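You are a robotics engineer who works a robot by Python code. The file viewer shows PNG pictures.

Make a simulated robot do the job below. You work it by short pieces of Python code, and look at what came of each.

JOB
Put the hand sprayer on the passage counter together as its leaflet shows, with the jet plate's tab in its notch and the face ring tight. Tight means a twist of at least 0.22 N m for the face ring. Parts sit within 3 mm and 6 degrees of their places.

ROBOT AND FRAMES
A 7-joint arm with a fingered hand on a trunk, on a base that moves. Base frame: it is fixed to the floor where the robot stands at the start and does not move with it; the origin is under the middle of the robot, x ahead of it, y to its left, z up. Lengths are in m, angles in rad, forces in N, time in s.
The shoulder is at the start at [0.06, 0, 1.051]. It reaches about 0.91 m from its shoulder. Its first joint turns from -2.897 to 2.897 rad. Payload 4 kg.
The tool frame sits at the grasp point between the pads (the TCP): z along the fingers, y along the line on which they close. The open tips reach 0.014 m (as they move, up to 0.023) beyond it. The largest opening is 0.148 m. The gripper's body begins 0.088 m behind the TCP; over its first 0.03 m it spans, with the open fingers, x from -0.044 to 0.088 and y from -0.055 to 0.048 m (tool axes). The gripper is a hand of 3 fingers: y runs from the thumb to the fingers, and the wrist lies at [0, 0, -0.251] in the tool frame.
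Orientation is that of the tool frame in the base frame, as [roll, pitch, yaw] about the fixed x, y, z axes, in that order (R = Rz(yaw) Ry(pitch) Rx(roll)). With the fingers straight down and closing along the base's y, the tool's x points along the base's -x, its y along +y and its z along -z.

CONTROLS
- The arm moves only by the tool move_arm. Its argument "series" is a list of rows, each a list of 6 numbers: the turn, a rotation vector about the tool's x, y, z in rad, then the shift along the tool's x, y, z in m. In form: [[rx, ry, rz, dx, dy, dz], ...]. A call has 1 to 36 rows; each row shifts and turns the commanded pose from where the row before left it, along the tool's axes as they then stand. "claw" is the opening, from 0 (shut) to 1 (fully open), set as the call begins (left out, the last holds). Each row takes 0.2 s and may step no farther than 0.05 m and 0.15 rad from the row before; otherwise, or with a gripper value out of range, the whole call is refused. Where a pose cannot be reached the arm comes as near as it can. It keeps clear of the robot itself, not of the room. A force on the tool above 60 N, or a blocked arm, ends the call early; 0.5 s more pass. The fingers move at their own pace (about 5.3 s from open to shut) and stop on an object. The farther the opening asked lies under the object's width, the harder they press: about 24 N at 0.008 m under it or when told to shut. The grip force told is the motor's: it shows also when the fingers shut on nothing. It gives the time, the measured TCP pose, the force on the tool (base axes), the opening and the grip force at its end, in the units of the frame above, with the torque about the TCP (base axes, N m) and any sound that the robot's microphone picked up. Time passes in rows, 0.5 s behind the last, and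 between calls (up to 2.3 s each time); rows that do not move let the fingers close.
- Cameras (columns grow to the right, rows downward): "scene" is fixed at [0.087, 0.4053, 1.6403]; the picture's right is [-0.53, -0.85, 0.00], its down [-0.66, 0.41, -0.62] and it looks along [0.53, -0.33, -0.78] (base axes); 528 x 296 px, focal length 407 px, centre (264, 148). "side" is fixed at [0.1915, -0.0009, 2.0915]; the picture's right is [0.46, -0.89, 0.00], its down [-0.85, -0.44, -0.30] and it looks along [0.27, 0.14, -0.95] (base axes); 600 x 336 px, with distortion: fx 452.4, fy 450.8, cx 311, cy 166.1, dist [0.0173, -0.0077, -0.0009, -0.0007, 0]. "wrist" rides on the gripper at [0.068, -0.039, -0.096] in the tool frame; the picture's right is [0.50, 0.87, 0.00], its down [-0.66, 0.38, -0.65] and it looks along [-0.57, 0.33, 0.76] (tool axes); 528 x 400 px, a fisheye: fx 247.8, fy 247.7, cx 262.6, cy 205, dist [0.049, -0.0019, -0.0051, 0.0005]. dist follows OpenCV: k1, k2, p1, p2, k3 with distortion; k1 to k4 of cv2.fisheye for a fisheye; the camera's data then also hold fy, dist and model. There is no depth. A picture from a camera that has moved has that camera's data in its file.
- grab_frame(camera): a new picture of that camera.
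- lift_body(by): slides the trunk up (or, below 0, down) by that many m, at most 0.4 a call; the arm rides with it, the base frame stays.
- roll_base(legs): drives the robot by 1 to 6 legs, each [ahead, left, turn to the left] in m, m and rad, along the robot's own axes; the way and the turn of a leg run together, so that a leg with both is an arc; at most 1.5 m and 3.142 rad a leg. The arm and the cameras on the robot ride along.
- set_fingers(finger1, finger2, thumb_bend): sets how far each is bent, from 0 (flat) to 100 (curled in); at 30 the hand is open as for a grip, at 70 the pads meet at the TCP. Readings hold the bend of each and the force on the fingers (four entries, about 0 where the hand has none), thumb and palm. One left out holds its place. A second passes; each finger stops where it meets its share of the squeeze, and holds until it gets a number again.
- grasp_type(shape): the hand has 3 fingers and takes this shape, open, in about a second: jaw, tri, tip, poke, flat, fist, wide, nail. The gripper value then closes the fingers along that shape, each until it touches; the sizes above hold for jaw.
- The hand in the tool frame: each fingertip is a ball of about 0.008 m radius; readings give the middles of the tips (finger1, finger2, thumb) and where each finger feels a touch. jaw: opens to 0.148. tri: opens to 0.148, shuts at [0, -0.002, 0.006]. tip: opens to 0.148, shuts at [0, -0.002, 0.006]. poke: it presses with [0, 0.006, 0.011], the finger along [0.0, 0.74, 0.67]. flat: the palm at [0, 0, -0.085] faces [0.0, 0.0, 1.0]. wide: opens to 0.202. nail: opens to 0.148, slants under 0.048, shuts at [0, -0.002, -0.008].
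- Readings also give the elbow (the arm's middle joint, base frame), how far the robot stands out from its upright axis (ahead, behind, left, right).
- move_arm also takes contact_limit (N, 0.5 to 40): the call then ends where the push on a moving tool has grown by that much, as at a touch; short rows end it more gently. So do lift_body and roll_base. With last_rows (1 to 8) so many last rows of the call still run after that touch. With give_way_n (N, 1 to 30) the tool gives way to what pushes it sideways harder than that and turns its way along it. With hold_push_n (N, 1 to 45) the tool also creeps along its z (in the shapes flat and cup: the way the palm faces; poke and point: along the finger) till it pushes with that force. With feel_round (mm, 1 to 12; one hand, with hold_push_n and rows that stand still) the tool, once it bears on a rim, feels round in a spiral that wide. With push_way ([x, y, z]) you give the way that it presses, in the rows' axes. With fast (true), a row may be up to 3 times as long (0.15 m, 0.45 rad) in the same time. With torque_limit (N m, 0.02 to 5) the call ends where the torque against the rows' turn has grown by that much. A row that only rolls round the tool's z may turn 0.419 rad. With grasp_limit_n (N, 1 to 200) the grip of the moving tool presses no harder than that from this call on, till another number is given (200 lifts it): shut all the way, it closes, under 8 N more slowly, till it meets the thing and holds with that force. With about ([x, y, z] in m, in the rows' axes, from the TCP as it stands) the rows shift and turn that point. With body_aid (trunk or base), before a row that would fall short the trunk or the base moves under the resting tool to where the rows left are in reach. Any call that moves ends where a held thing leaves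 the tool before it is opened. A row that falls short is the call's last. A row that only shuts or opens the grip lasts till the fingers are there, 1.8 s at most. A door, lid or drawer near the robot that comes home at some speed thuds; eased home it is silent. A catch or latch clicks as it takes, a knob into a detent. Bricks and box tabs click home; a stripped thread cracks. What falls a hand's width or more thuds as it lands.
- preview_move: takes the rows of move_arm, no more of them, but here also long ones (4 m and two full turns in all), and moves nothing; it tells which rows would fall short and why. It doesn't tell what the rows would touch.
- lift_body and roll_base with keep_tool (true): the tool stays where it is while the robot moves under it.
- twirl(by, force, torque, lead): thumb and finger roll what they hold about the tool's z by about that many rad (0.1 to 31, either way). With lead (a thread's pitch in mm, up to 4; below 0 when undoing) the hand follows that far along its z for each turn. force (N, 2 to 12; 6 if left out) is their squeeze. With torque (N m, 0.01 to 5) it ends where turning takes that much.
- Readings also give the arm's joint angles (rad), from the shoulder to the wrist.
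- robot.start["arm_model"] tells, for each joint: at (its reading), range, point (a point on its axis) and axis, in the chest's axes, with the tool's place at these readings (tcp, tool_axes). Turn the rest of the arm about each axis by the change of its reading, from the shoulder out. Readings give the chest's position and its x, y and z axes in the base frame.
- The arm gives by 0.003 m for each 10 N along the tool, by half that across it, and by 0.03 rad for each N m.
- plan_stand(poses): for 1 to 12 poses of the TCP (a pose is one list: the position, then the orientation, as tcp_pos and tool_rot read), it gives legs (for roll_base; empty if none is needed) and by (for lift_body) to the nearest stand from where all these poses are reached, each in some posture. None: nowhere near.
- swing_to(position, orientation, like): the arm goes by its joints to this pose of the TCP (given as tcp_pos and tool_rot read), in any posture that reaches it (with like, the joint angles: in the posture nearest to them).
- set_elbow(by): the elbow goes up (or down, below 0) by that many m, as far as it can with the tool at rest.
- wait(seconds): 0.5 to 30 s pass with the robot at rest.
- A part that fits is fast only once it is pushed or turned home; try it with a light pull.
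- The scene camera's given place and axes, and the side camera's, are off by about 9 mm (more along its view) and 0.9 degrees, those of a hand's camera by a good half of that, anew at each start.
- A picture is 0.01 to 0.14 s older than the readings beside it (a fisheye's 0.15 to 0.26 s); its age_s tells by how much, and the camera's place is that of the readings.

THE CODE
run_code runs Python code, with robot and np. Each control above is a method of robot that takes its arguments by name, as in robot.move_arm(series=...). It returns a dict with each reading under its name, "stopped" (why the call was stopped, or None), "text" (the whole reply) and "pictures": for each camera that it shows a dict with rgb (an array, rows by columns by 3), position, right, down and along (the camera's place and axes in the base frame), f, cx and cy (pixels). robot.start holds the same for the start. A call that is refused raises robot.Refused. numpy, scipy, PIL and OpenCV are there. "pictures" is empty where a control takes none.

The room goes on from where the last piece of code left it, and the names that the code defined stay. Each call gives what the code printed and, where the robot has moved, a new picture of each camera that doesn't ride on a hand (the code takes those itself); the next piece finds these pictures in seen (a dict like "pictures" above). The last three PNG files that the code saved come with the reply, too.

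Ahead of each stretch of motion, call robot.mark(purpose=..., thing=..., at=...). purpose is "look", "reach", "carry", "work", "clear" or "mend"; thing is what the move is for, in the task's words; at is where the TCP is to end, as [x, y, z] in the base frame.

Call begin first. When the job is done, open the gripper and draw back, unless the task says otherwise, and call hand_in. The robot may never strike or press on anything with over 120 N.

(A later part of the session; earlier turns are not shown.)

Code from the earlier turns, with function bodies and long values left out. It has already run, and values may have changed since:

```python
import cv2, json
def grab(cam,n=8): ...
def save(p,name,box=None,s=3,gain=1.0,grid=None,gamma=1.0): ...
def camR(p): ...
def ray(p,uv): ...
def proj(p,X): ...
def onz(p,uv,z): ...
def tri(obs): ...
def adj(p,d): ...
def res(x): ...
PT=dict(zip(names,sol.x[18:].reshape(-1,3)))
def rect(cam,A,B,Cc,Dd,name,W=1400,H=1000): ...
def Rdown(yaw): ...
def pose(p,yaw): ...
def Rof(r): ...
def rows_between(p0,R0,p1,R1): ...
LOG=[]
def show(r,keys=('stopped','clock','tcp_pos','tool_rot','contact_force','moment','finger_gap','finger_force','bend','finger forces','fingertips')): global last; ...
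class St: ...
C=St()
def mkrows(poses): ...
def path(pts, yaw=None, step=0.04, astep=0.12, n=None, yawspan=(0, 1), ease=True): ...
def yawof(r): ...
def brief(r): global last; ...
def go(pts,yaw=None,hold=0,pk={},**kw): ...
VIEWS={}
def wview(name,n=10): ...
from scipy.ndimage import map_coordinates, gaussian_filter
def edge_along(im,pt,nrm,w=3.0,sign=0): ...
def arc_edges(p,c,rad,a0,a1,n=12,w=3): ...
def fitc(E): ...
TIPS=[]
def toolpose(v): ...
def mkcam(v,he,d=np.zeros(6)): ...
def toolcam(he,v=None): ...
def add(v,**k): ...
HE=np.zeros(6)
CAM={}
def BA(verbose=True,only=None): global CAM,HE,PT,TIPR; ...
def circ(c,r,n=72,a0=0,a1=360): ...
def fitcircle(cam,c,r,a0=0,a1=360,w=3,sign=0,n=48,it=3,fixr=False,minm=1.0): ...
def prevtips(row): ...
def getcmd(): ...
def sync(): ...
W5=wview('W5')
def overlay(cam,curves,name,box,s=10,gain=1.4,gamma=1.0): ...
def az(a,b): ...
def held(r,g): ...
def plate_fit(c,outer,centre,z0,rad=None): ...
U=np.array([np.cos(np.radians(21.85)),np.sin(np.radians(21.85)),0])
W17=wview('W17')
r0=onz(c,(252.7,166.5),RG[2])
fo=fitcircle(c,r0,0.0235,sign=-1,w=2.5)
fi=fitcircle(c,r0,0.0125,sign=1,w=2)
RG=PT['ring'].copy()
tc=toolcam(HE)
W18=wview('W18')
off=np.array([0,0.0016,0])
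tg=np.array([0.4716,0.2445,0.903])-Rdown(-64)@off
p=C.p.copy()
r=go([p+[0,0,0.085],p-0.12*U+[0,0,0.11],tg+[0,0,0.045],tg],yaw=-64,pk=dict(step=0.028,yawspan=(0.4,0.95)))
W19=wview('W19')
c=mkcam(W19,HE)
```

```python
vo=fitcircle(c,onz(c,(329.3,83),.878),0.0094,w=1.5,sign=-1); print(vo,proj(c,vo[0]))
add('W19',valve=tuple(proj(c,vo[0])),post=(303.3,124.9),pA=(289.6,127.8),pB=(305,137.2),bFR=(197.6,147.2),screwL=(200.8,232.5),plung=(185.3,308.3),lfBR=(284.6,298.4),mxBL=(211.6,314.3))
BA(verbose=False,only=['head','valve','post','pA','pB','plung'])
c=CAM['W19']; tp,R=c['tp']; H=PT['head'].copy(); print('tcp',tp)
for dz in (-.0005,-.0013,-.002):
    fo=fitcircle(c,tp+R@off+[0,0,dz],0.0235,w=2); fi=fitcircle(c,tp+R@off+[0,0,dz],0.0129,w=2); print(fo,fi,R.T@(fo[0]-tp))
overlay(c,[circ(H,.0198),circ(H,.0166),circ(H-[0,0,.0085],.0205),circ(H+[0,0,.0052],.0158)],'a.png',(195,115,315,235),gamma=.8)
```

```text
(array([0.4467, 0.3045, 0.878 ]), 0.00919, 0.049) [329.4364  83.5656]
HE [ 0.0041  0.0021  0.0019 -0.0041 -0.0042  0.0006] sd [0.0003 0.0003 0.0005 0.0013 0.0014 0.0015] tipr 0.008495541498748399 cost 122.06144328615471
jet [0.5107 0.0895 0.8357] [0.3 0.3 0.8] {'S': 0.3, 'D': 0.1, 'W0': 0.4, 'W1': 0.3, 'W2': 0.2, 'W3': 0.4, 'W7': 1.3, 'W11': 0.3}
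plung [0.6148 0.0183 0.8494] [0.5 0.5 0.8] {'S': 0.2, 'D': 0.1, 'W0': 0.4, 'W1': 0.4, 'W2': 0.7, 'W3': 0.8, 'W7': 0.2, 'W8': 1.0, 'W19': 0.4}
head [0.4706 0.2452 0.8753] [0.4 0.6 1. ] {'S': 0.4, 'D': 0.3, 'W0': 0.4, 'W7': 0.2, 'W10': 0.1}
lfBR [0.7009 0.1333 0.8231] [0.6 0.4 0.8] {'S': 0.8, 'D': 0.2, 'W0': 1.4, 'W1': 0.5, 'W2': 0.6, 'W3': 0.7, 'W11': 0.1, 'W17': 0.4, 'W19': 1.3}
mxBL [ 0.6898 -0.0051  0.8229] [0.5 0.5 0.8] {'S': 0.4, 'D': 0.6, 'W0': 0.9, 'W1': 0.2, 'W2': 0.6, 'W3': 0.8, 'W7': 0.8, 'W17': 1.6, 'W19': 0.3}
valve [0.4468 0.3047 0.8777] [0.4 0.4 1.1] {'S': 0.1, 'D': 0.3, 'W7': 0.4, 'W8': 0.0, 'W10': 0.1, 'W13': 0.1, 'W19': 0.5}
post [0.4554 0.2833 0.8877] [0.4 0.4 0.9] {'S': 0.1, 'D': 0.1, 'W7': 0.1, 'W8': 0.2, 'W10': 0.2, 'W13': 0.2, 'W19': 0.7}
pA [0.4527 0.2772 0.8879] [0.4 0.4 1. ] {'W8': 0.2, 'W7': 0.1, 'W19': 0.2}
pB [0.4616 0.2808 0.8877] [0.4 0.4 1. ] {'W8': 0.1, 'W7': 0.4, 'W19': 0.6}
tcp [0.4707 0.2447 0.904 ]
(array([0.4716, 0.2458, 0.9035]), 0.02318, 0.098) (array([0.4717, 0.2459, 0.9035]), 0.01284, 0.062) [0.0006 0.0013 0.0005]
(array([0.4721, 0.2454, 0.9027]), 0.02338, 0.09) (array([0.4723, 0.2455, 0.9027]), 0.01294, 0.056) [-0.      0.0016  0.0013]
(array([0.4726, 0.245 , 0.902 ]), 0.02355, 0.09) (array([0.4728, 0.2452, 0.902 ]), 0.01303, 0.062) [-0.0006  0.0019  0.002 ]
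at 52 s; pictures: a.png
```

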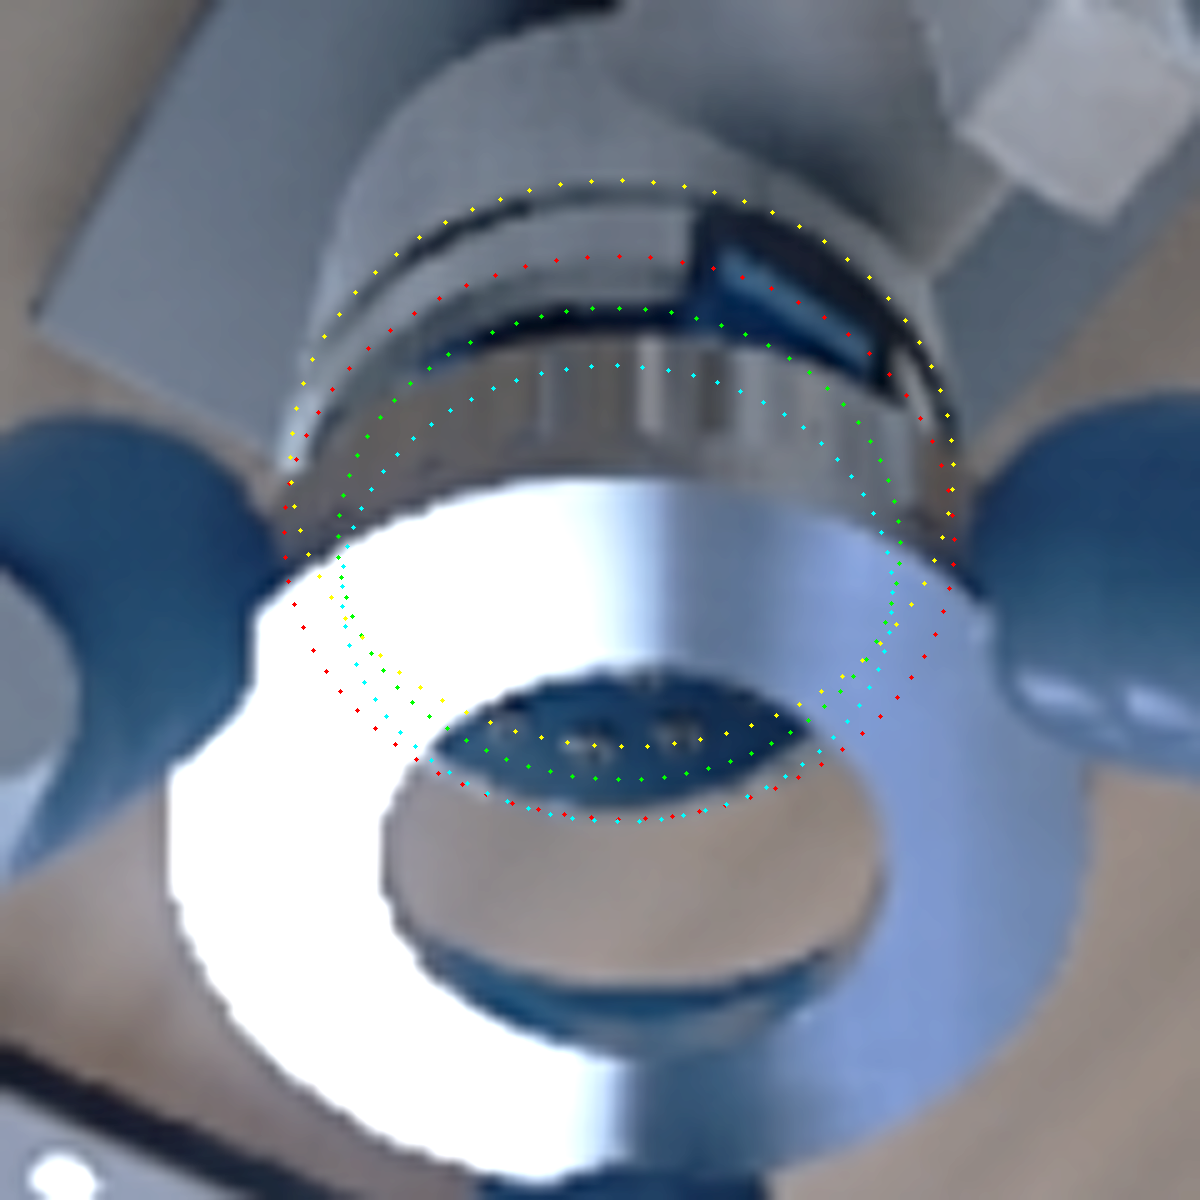

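```python
q=C.p+[-0.0016,-0.0002,0]
r=go([[q[0],q[1],0.899],[q[0],q[1],0.895],[q[0],q[1],0.882]],contact_limit=4,pk=dict(step=0.002,ease=False)); sync()
W20=wview('W20'); c=mkcam(W20,HE); tp,R=c['tp']; print(tp)
overlay(c,[circ(H,.0198),circ(H-[0,0,.0075],.0205),PT['post']],'a.png',(190,125,330,255),s=9,gamma=.8)
fo=fitcircle(c,tp+R@off+[0,0,-.0013],0.0235,w=2); print(fo,R.T@(fo[0]-tp))
```

```text
clock: 54.5 | tcp_pos: [0.4689, 0.2451, 0.8897] | tool_rot: [3.14, -0.002, 2.024] | contact_force: [1.3, 2.2, 1.6] | moment: [0.02, 0.01, -0.05] | finger_gap: 0.0442 | finger_force: 11.7 | bend: [58.0, 59.0, 59.0] | finger forces: [12.1, 10.9, 0.0, 0.0, 9.9, 0.1] | fingertips: [[0.0254, 0.0146, 0.0042], [-0.0259, 0.0143, 0.0047], [0.0008, -0.027, 0.0046]] | touch: [[0.021, 0.0127, 0.005], [-0.0201, 0.0131, 0.005], [-0.0015, -0.0209, 0.0055]] | joint angles: [-0.784, 0.433, -0.216, 1.932, 0.131, 0.787, 0.045] | joints allow a turn about the tool's z of: [3.665, -4.014] | chest position: [0.0585, -0.0, 1.052] | stopped in row 10: the force on the tool changed by as much as was asked; the commanded pose now lies on the row's line, as far along as the tool got
   cmd [0.4686 0.2436 0.882 ] -64 meas-cmd mm [0.3 1.5 7.7] yaw -64.03 stopped: stopped in row 10: the force on the tool changed by as much as was asked; the commanded pose now lies on the row's line, as far along as the tool got
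   synced cmd [0.4689 0.244  0.8897]
[0.4681 0.2443 0.8897]
(array([0.4703, 0.2458, 0.8884]), 0.02356, 0.095) [0.0004 0.0026 0.0013]
at 55 s; pictures: scene, side, a.png
```

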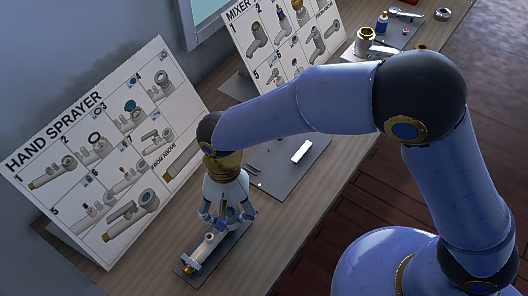

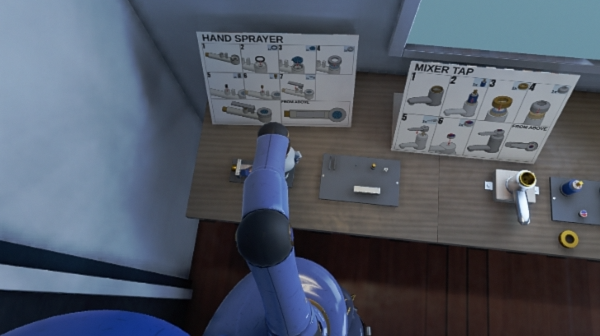

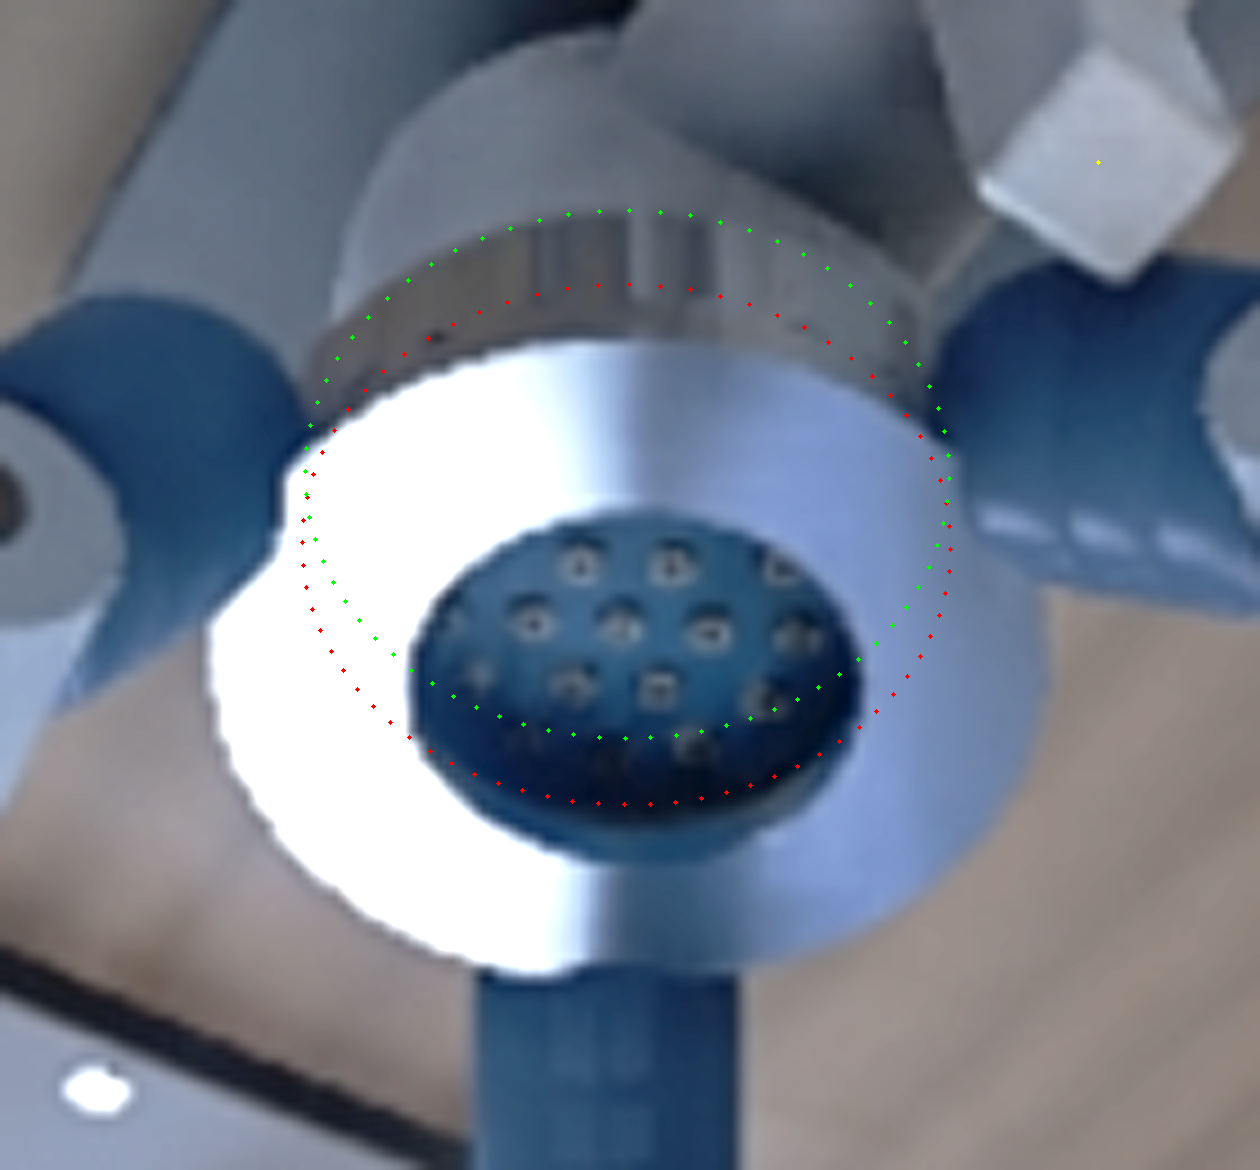

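```python
C.p[:2]=[0.4686,0.2436]
Hc=np.array([0.4710,0.2453,0])
def turn(y1,n,off,pre=0,post=0,dz=0,**kw):
    z=C.p[2]; poses=[]
    for i in range(1,n+1):
        y=C.yaw+(y1-C.yaw)*i/n; poses.append((Hc+[0,0,z+dz*i/n]-Rdown(y)@off,Rdown(y)))
    rows=[[0.]*6]*pre+mkrows(poses)+[[0.]*6]*post
    r=robot.move_arm(series=rows,**kw)
    C.p,C.R,C.yaw=poses[-1][0].copy(),poses[-1][1],y1
    brief(r); return r
robot.mark(purpose='work',thing='face ring',at=[0.4706,0.2452,0.884])
r=turn(-132,9,off,hold_push_n=5,torque_limit=0.15)
print(getcmd().mean(0))
W21=wview('W21'); c=mkcam(W21,HE); tp,R=c['tp']; print(tp)
overlay(c,[circ(H,.0198),circ(H-[0,0,.0075],.0205),PT['post']],'a.png',(180,125,320,255),s=9,gamma=.8)
fo=fitcircle(c,tp+R@off+[0,0,-.0013],0.0235,w=2); print(fo,R.T@(fo[0]-tp))
```

```text
clock: 56.8 | tcp_pos: [0.4683, 0.2476, 0.8895] | tool_rot: [-3.139, -0.002, 0.834] | contact_force: [-3.2, 2.0, 4.5] | moment: [0.01, 0.03, 0.04] | finger_gap: 0.0438 | finger_force: 12.0 | bend: [59.0, 59.0, 59.0] | finger forces: [10.9, 11.2, 0.1, 0.0, 11.2, 0.0] | fingertips: [[0.0245, 0.0151, 0.0046], [-0.0241, 0.0156, 0.0048], [0.0008, -0.027, 0.0046]] | touch: [[0.0211, 0.0127, 0.0051], [-0.0202, 0.0124, 0.0047], [0.0001, -0.0221, 0.0057]] | joint angles: [-0.984, 0.469, -0.463, 1.923, 0.286, 0.812, 1.103] | joints allow a turn about the tool's z of: [2.618, -5.236] | chest position: [0.0581, -0.0002, 1.0521]
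   cmd [0.4698 0.2464 0.8897] -132 meas-cmd mm [-1.5  1.2 -0.2] yaw -132.22 stopped: None
[0.4688 0.2464 0.8871]
[0.4682 0.2471 0.8894]
(array([0.4698, 0.2455, 0.8881]), 0.02357, 0.109) [-0.0001  0.0023  0.0013]
at 57 s; pictures: scene, side, a.png
```

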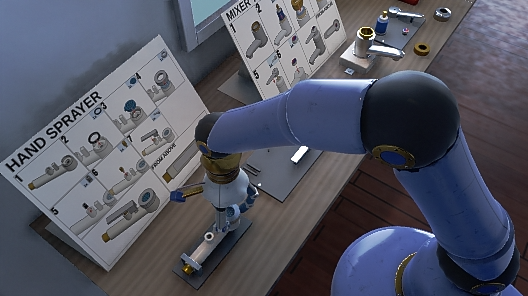

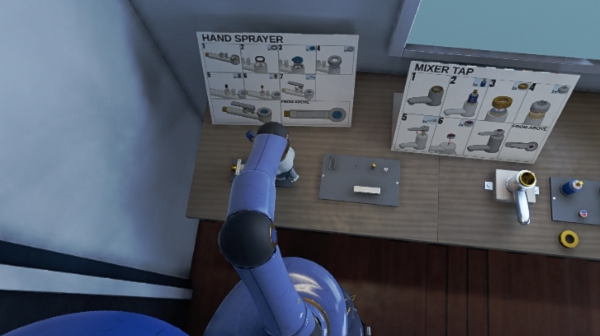

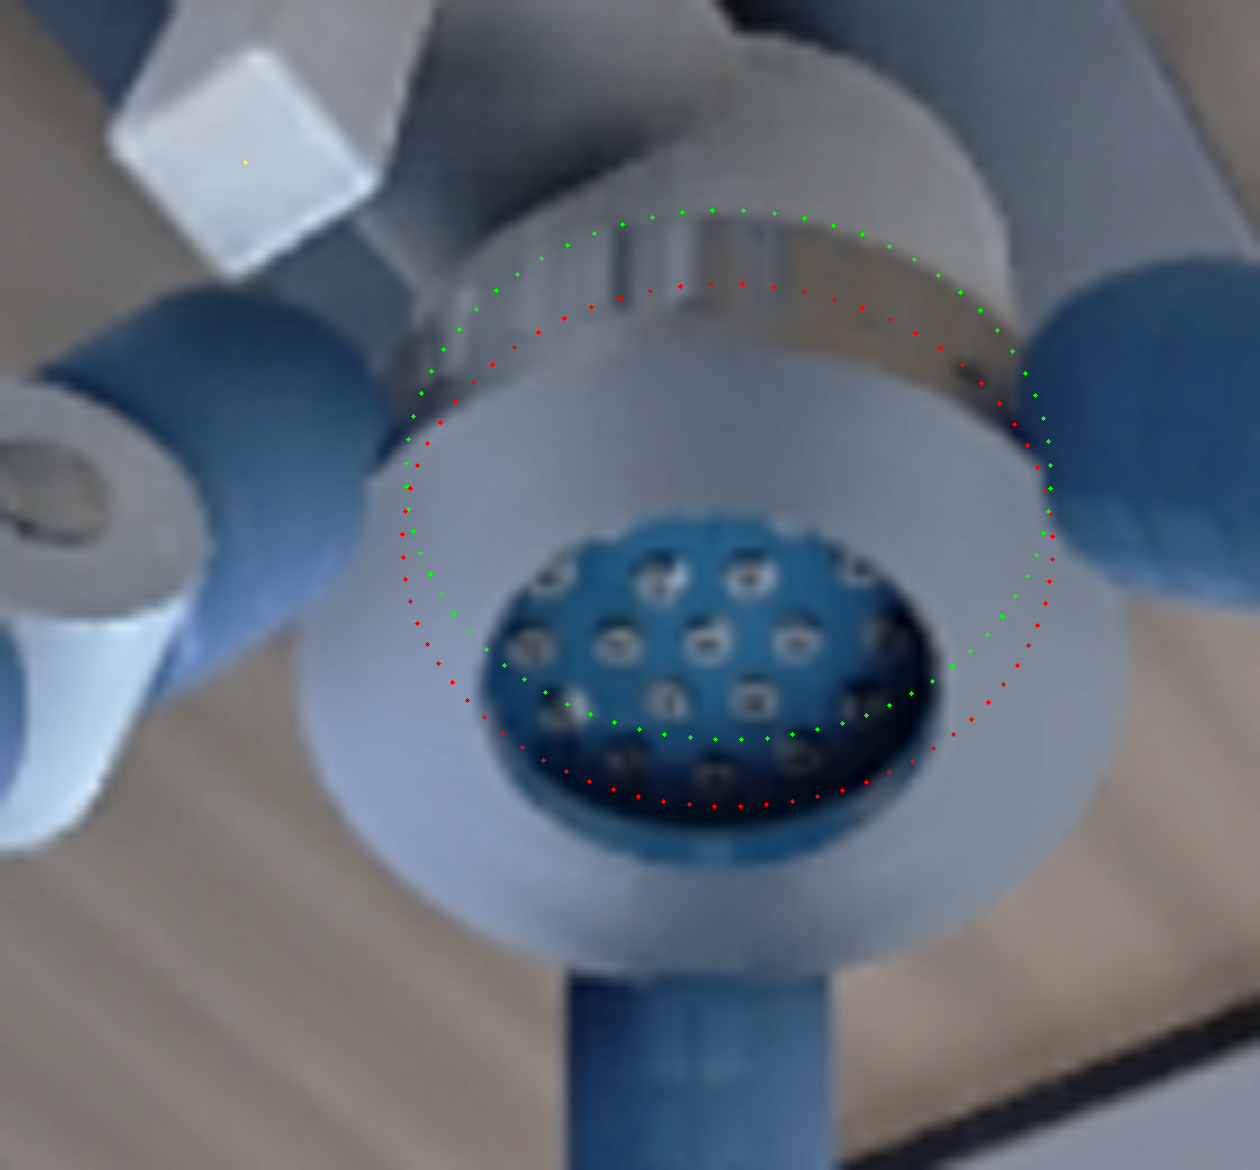

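```python
Hc=np.array([0.4703,0.2458,0]); off=np.array([0,0.0017,0])
C.p=np.array([0.4688,0.2470,0.8873])
def ringz(name):
    w=wview(name,6); c=mkcam(w,HE); tp,R=c['tp']
    # ring's top face: height from its outline, taking it to be on the head's axis
    best=None
    fi=fitcircle(c,[Hc[0],Hc[1],ZR[-1]],0.0129,w=2.5); fo=fitcircle(c,fi[0],0.0235,w=2)
    o,d=ray(c,proj(c,(fi[0]+fo[0])/2)); t=((Hc-o)[:2]@d[:2])/(d[:2]@d[:2]); z=o[2]+t*d[2]
    print('   ring top z',round(z,4),fi,fo,'tcp',tp); ZR.append(z); return w,c
ZR=[0.8883]
r=turn(-64,5,off,pre=1,dz=0.001,claw=0.365)
w,c=ringz('R1'); save(w,'a.png',(180,125,330,255),8,1.3,10,gamma=.8)
r=turn(-132,6,off,pre=1,claw=0.0,hold_push_n=4,torque_limit=0.15)
print(getcmd().mean(0))
w,c=ringz('R2'); save(w,'b.png',(180,125,330,255),8,1.3,10,gamma=.8)
```

```text
clock: 60.3 | tcp_pos: [0.4692, 0.2459, 0.8884] | tool_rot: [3.14, -0.002, 2.02] | contact_force: [0.7, -0.2, 0.2] | moment: [-0.03, -0.01, 0.0] | finger_gap: 0.0551 | finger_force: 0.1 | bend: [56.0, 56.0, 55.0] | finger forces: [0.0, 0.0, 0.1, 0.0, 0.1, 0.1] | fingertips: [[0.03, 0.0176, 0.0059], [-0.03, 0.0171, 0.0045], [0.0006, -0.0343, 0.0049]] | joint angles: [-0.754, 0.436, -0.176, 1.929, 0.105, 0.785, 0.07] | joints allow a turn about the tool's z of: [3.665, -4.014] | chest position: [0.0585, -0.0001, 1.0521]
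   cmd [0.4688 0.2451 0.8883] -64 meas-cmd mm [0.4 0.8 0.1] yaw -64.26 stopped: None
   ring top z 0.8873 (array([0.4699, 0.2467, 0.8883]), 0.01292, 0.103) (array([0.4698, 0.2466, 0.8883]), 0.0234, 0.099) tcp [0.4689 0.2451 0.8874]
clock: 63.4 | tcp_pos: [0.4683, 0.2461, 0.8862] | tool_rot: [-3.14, 0.001, 0.837] | contact_force: [-0.1, -0.5, 3.6] | moment: [0.0, -0.02, 0.04] | finger_gap: 0.044 | finger_force: 12.4 | bend: [59.0, 59.0, 59.0] | finger forces: [11.3, 10.2, 0.0, 0.1, 9.7, 0.0] | fingertips: [[0.026, 0.0143, 0.0045], [-0.0249, 0.015, 0.0051], [-0.0004, -0.0275, 0.0047]] | touch: [[0.0209, 0.0109, 0.0051], [-0.0202, 0.0126, 0.0053], [-0.0005, -0.0221, 0.0046]] | joint angles: [-0.956, 0.468, -0.426, 1.925, 0.264, 0.803, 1.122] | joints allow a turn about the tool's z of: [2.618, -5.236] | chest position: [0.0583, -0.0003, 1.0521]
   cmd [0.469  0.2469 0.8883] -132 meas-cmd mm [-0.7 -0.8 -2.1] yaw -132.04 stopped: None
[0.4691 0.2468 0.885 ]
   ring top z 0.8885 (array([0.4699, 0.2449, 0.8873]), 0.01309, 0.061) (array([0.4698, 0.2448, 0.8873]), 0.02364, 0.058) tcp [0.4683 0.2468 0.8868]
at 63 s; pictures: scene, side, a.png, b.png
```

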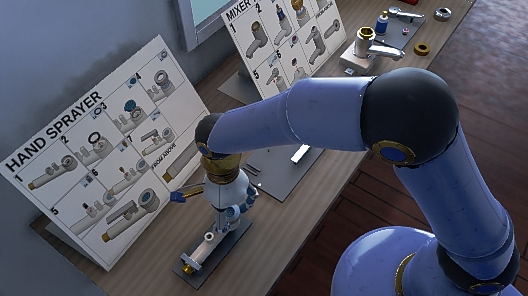

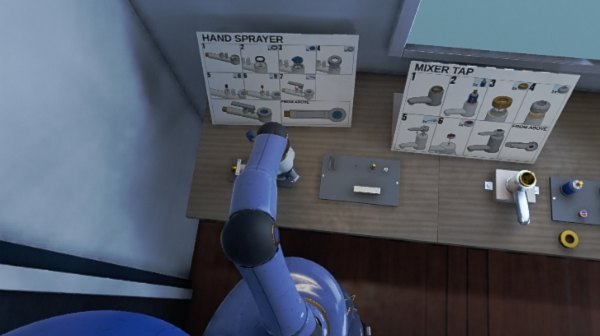

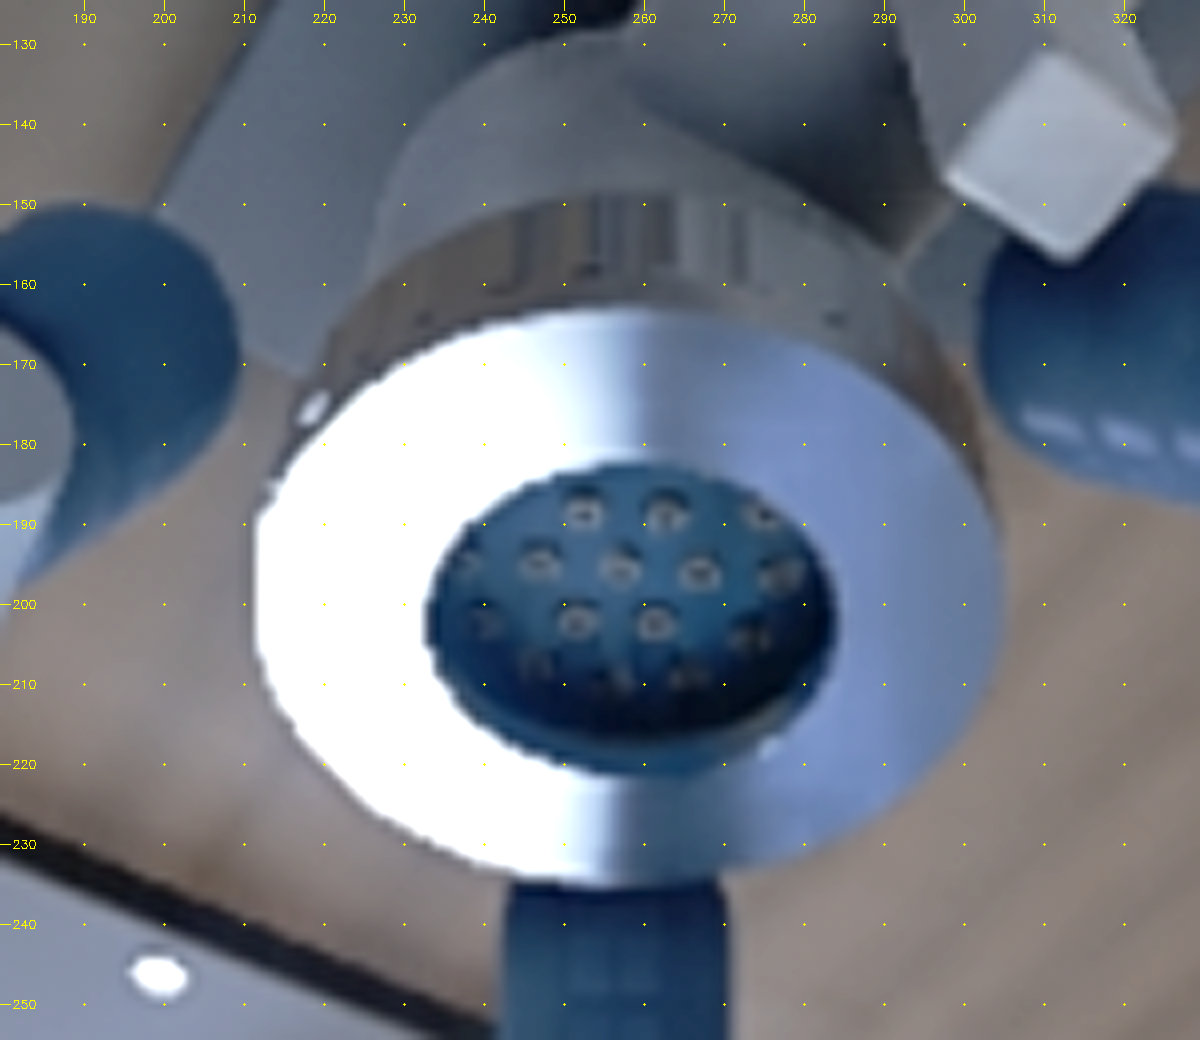

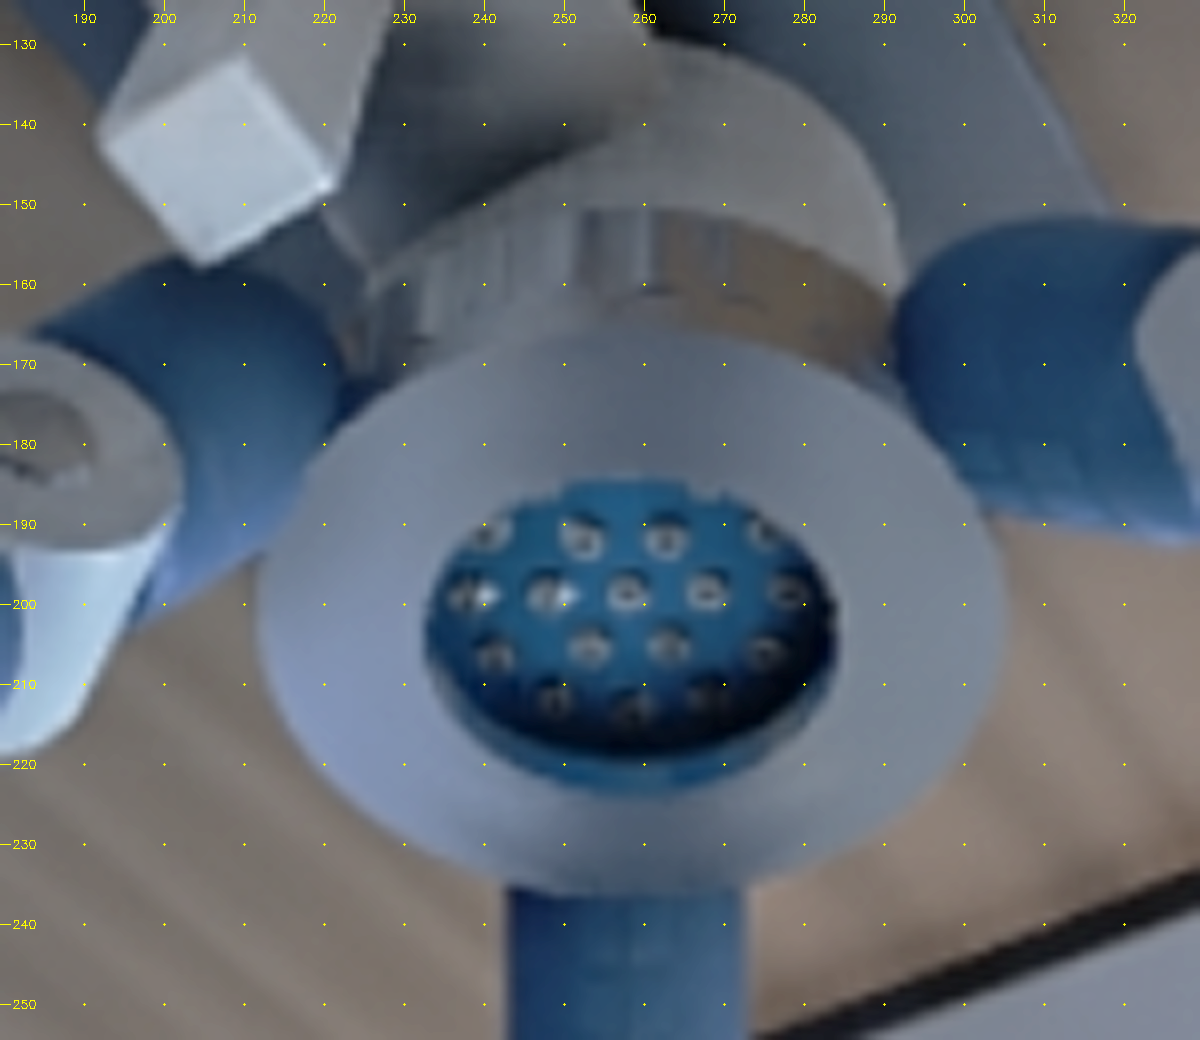

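```python
def rectview(cam,c,half=0.016,res=1e-4):
    g=np.arange(-half,half+1e-9,res); X,Y=np.meshgrid(g,g)
    P=np.stack([c[0]+X,c[1]+Y,0*X+c[2]],-1).reshape(-1,3); uv=proj(cam,P).reshape(len(g),len(g),2).astype(np.float32)
    return cv2.remap(cam['rgb'],uv[...,0],uv[...,1],cv2.INTER_CUBIC).astype(np.float32),g
ZN=0.8805
def nozzle_centre(cam):
    im,g=rectview(cam,[Hc[0],Hc[1],ZN],0.0105); red=im[...,0]
    red=(red-gaussian_filter(red,14))/(gaussian_filter(red,25)+5)
    gt=np.arange(-.0075,.0075+1e-9,1e-4); X,Y=np.meshgrid(gt,gt); T=np.zeros_like(X)
    pts=[(0,0)]+[(.00516*np.cos(a),.00516*np.sin(a)) for a in np.radians(-68.6+60*np.arange(6))]
    for x,y in pts: T+=np.exp(-((np.hypot(X-x,Y-y)-.0009)/.0004)**2)
    m=cv2.matchTemplate(red.astype(np.float32),T.astype(np.float32),cv2.TM_CCOEFF_NORMED)
    m=cv2.resize(m,None,fx=5,fy=5,interpolation=cv2.INTER_CUBIC); j,i=np.unravel_index(m.argmax(),m.shape)
    return np.array([Hc[0]+((i+.5)/5-.5)*1e-4-.003,Hc[1]+((j+.5)/5-.5)*1e-4-.003,ZN]),m.max()
def ringh(w,z0=0.887):
    c=mkcam(w,HE); N,sc=nozzle_centre(c); z=z0
    for it in range(2):
        fi=fitcircle(c,[N[0],N[1],z],0.0129,w=2.5,n=72); fo=fitcircle(c,fi[0],0.0235,w=2,n=72)
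        o,d=ray(c,proj(c,(fi[0]+fo[0])/2)); t=((N-o)[:2]@d[:2])/(d[:2]@d[:2]); z=o[2]+t*d[2]
    return round(z,5),round(float(sc),2),fi[1:],fo[1:]
for n in('W20','R1','W21','R2'): print(n,ringh(VIEWS[n]))
```

```text
W20 (np.float64(0.88667), 0.78, (0.01321, 0.064), (0.02394, 0.107))
R1 (np.float64(0.88643), 0.74, (0.01316, 0.073), (0.02387, 0.105))
W21 (np.float64(0.88591), 0.77, (0.01333, 0.066), (0.02411, 0.101))
R2 (np.float64(0.88556), 0.77, (0.01335, 0.069), (0.02407, 0.09))
at 63 s; pictures: none, as the robot has not moved
```

```python
C.p[2]=0.885
NS=2
def cycle(zt):
    global NS
    r=turn(-63,4,off,pre=1,dz=zt-C.p[2],claw=0.35)
    if r['stopped']: return r
    r=turn(-133,6,off,pre=1,claw=0.0,hold_push_n=3,torque_limit=0.12,grasp_limit_n=8)
    NS+=1
    g=getcmd().mean(0); C.p[2]=g[2]
    w=wview('R%d'%NS,6); h=ringh(w,ZR[-1]); ZR.append(h[0]); print('   STROKE',NS,'cmd',g,'ring',h)
    return r
ZR=[0.8856]
import io,contextlib
for k in range(5):
    buf=io.StringIO()
    with contextlib.redirect_stdout(buf): r=cycle(ZR[-1]+0.0022)
    print(buf.getvalue().split('\n')[-2]); print('   ',r['clock'],r['tcp_pos'],round(yawof(r),1),r['contact_force'],r['moment'],r['finger_gap'],r['finger forces'],'| open:',LOG[-2]['tcp_pos'],LOG[-2]['finger_gap'],LOG[-2]['finger forces'],r['stopped'])
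    if r['stopped'] or abs(r['moment'][2])>0.11 or np.hypot(*r['contact_force'][:2])>8: print(r['text']); break
save(VIEWS['R%d'%NS],'b.png',(180,125,330,255),8,1.3,10,gamma=.8)
```

```text
STROKE 3 cmd [0.4695 0.2472 0.8864] ring (np.float64(0.88534), 0.77, (0.01324, 0.063), (0.024, 0.097))
    68.8 [0.4698, 0.2473, 0.8864] -133.1 [0.3, 0.1, 2.6] [-0.02, 0.01, 0.05] 0.0437 [6.9, 6.3, 0.1, 0.0, 6.3, 0.1] | open: [0.469, 0.246, 0.8879] 0.053 [0.0, 0.0, 0.0, 0.0, 0.1, 0.0] None
   STROKE 4 cmd [0.4689 0.247  0.8856] ring (np.float64(0.885), 0.73, (0.01328, 0.103), (0.02392, 0.104))
    74.2 [0.4704, 0.2465, 0.8851] -133.5 [1.1, -0.2, 2.8] [-0.07, 0.0, -0.01] 0.0439 [7.4, 7.5, 0.1, 0.1, 6.5, 0.1] | open: [0.4689, 0.2451, 0.888] 0.0525 [0.0, 0.1, 0.0, 0.1, 0.0, 0.1] None
   STROKE 5 cmd [0.4688 0.2476 0.8851] ring (np.float64(0.88476), 0.69, (0.01329, 0.09), (0.02406, 0.096))
    79.6 [0.4703, 0.2472, 0.8867] -133.1 [2.3, -0.8, 2.0] [-0.02, -0.03, 0.04] 0.0443 [7.5, 7.4, 0.1, 0.0, 4.6, 0.1] | open: [0.4682, 0.2454, 0.8863] 0.0534 [0.0, 0.0, 0.0, 0.0, 0.0, 0.0] None
   STROKE 6 cmd [0.4681 0.2473 0.8843] ring (np.float64(0.8847), 0.7, (0.01333, 0.107), (0.02408, 0.099))
    84.9 [0.4681, 0.2474, 0.8853] -133.2 [0.9, 1.6, 3.2] [-0.01, -0.04, 0.04] 0.0433 [8.0, 7.3, 0.0, 0.0, 7.7, 0.0] | open: [0.4692, 0.2446, 0.8867] 0.051 [0.0, 0.1, 0.0, 0.0, 0.0, 0.1] None
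   STROKE 7 cmd [0.468  0.2463 0.8845] ring (np.float64(0.8841), 0.72, (0.01331, 0.07), (0.02406, 0.101))
    90.3 [0.4681, 0.2471, 0.8856] -133.6 [0.3, -0.2, 2.9] [0.0, -0.03, 0.05] 0.0423 [8.1, 7.5, 0.1, 0.0, 7.3, 0.1] | open: [0.4673, 0.2446, 0.8866] 0.0513 [0.1, 0.0, 0.0, 0.0, 0.1, 0.0] None
at 90 s; pictures: scene, side, b.png
```

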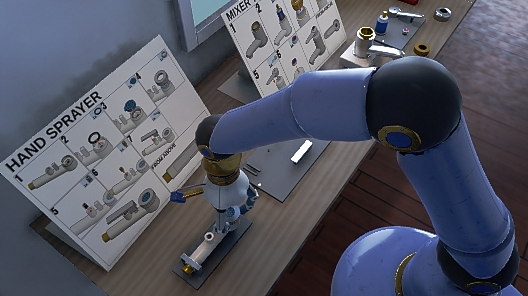

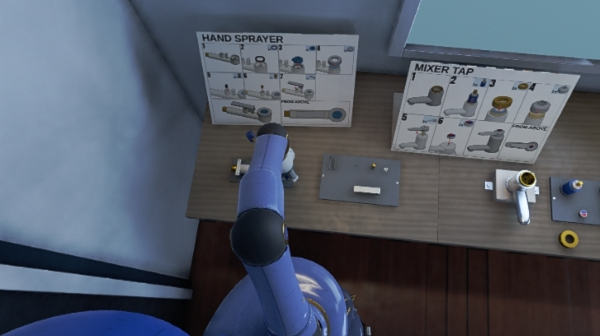

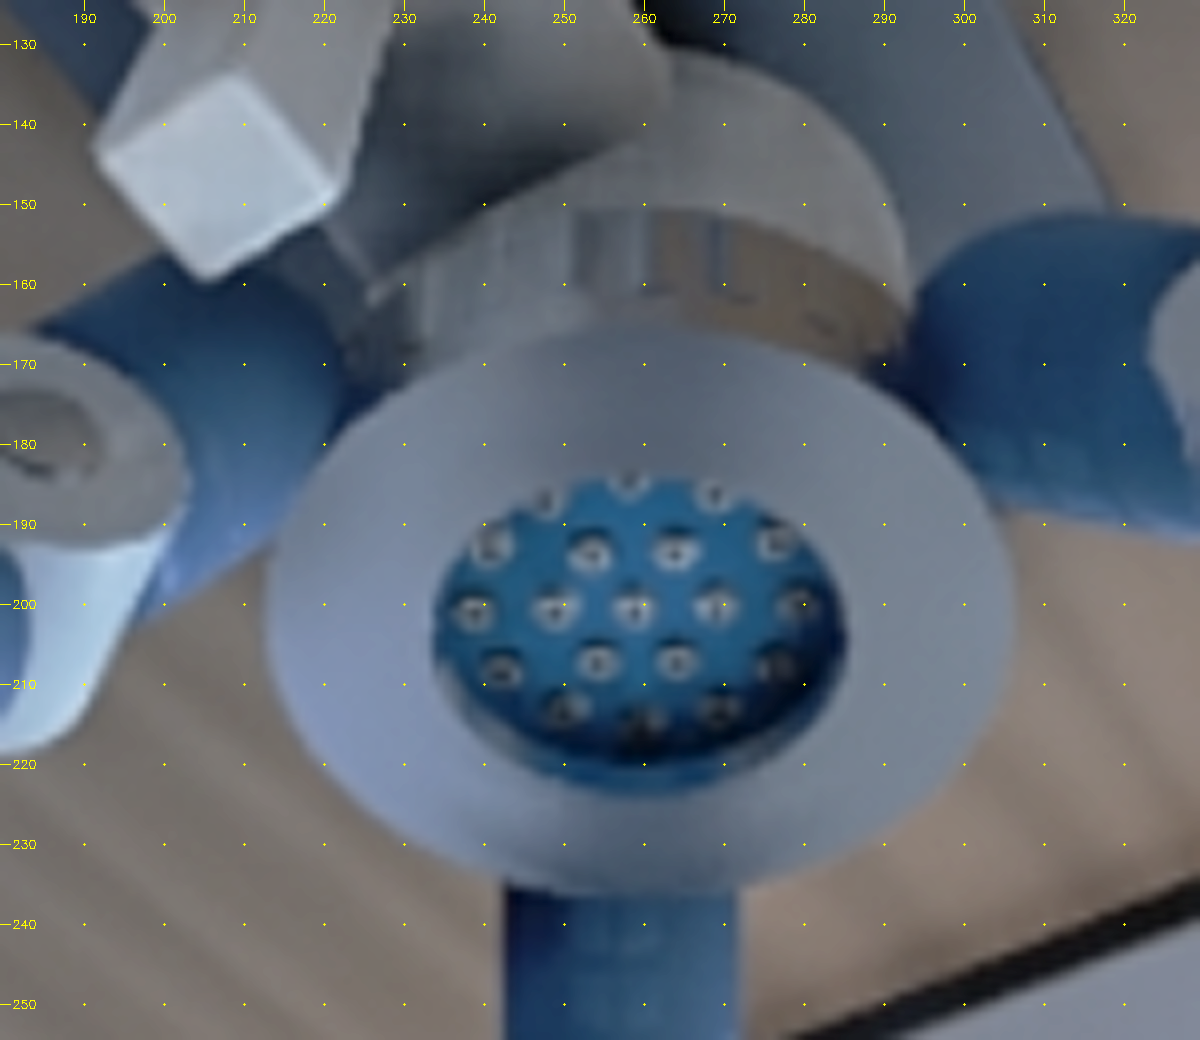

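```python
def cycle(zt):
    global NS
    r=turn(-63,4,off,pre=1,dz=zt-C.p[2],claw=0.35)
    if r['stopped']: return r
    C.yaw=0.5*(C.yaw+yawof(r)); C.R=Rdown(C.yaw)
    r=turn(-133,6,off,pre=1,claw=0.0,hold_push_n=3,torque_limit=0.12,grasp_limit_n=8)
    NS+=1
    if r['stopped']: C.yaw=yawof(r); C.R=Rdown(C.yaw)
    g=getcmd().mean(0); C.p[2]=g[2]; C.p[:2]=g[:2] if r['stopped'] else 0.6*C.p[:2]+0.4*g[:2]
    w=wview('R%d'%NS,6); h=ringh(w,ZR[-1]); ZR.append(h[0]); print('   STROKE',NS,'cmd',g,'ring',h)
    return r
for k in range(7):
    buf=io.StringIO()
    with contextlib.redirect_stdout(buf): r=cycle(ZR[-1]+0.0022)
    print(buf.getvalue().split('\n')[-2]); print('   ',r['clock'],r['tcp_pos'],round(yawof(r),1),r['contact_force'],r['moment'],r['finger_gap'],r['finger forces'],'| open:',LOG[-2]['tcp_pos'],LOG[-2]['finger_gap'],LOG[-2]['finger forces'],r['stopped'])
    if r['stopped'] or abs(r['moment'][2])>0.11 or np.hypot(*r['contact_force'][:2])>8 or 'sound' in r['text']: print(r['text']); break
save(VIEWS['R%d'%NS],'b.png',(180,125,330,255),8,1.3,10,gamma=.8)
```

```text
STROKE 8 cmd [0.4665 0.246  0.8838] ring (np.float64(0.88387), 0.65, (0.01335, 0.106), (0.02412, 0.085))
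    95.6 [0.4668, 0.2483, 0.8849] -133.2 [1.5, 3.0, 4.4] [0.0, -0.04, 0.05] 0.0424 [8.3, 6.5, 0.1, 0.1, 6.5, 0.1] | open: [0.4664, 0.2454, 0.8868] 0.052 [0.0, 0.0, 0.0, 0.0, 0.1, 0.0] None
   STROKE 9 cmd [0.4672 0.2465 0.8841] ring (np.float64(0.88365), 0.7, (0.0133, 0.139), (0.02399, 0.097))
    101.6 [0.468, 0.2481, 0.8842] -133.0 [1.2, 3.1, 4.3] [0.03, 0.0, 0.04] 0.04 [8.9, 6.4, 0.1, 0.1, 7.6, 0.1] | open: [0.4676, 0.2456, 0.8865] 0.0511 [0.0, 0.0, 0.0, 0.0, 0.0, 0.1] None
   STROKE 10 cmd [0.4682 0.2465 0.8846] ring (np.float64(0.88326), 0.79, (0.0134, 0.092), (0.02412, 0.098))
    107.8 [0.4679, 0.2477, 0.885] -132.8 [1.4, 2.5, 2.0] [0.03, 0.0, 0.07] 0.0404 [9.4, 7.7, 0.0, 0.1, 7.4, 0.1] | open: [0.4679, 0.2445, 0.8864] 0.0508 [0.0, 0.1, 0.1, 0.1, 0.1, 0.0] None
   STROKE 11 cmd [0.4682 0.2466 0.8835] ring (np.float64(0.88293), 0.76, (0.01335, 0.087), (0.02406, 0.095))
    113.0 [0.4692, 0.2481, 0.8837] -133.5 [1.6, 1.7, 3.1] [0.0, -0.03, 0.06] 0.0416 [9.5, 7.1, 0.0, 0.0, 7.2, 0.0] | open: [0.4676, 0.2442, 0.8864] 0.0509 [0.1, 0.0, 0.0, 0.1, 0.1, 0.0] None
   STROKE 12 cmd [0.4682 0.2463 0.8835] ring (np.float64(0.88267), 0.73, (0.0133, 0.084), (0.02398, 0.076))
    118.3 [0.4681, 0.246, 0.8843] -133.2 [0.3, 1.0, 4.3] [-0.02, -0.02, 0.03] 0.0416 [8.4, 8.0, 0.0, 0.0, 7.3, 0.1] | open: [0.4685, 0.2446, 0.8854] 0.0516 [0.0, 0.1, 0.1, 0.0, 0.0, 0.1] None
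   STROKE 13 cmd [0.469  0.2471 0.8827] ring (np.float64(0.88242), 0.66, (0.0132, 0.07), (0.02388, 0.106))
    123.8 [0.4685, 0.2473, 0.8831] -133.4 [-0.9, -2.0, 3.2] [-0.03, -0.01, 0.01] 0.0432 [7.7, 8.8, 0.1, 0.0, 6.3, 0.0] | open: [0.4682, 0.2445, 0.8852] 0.0513 [0.0, 0.1, 0.0, 0.0, 0.0, 0.1] None
   STROKE 14 cmd [0.4705 0.2464 0.8825] ring (np.float64(0.88209), 0.75, (0.01318, 0.072), (0.0238, 0.096))
    129.0 [0.4695, 0.2463, 0.8822] -133.2 [-1.6, -2.5, 2.2] [-0.04, 0.03, 0.06] 0.0438 [7.6, 8.7, 0.0, 0.0, 6.5, 0.0] | open: [0.4709, 0.2453, 0.8851] 0.0519 [0.0, 0.0, 0.1, 0.0, 0.0, 0.1] None
at 129 s; pictures: scene, side, b.png
```

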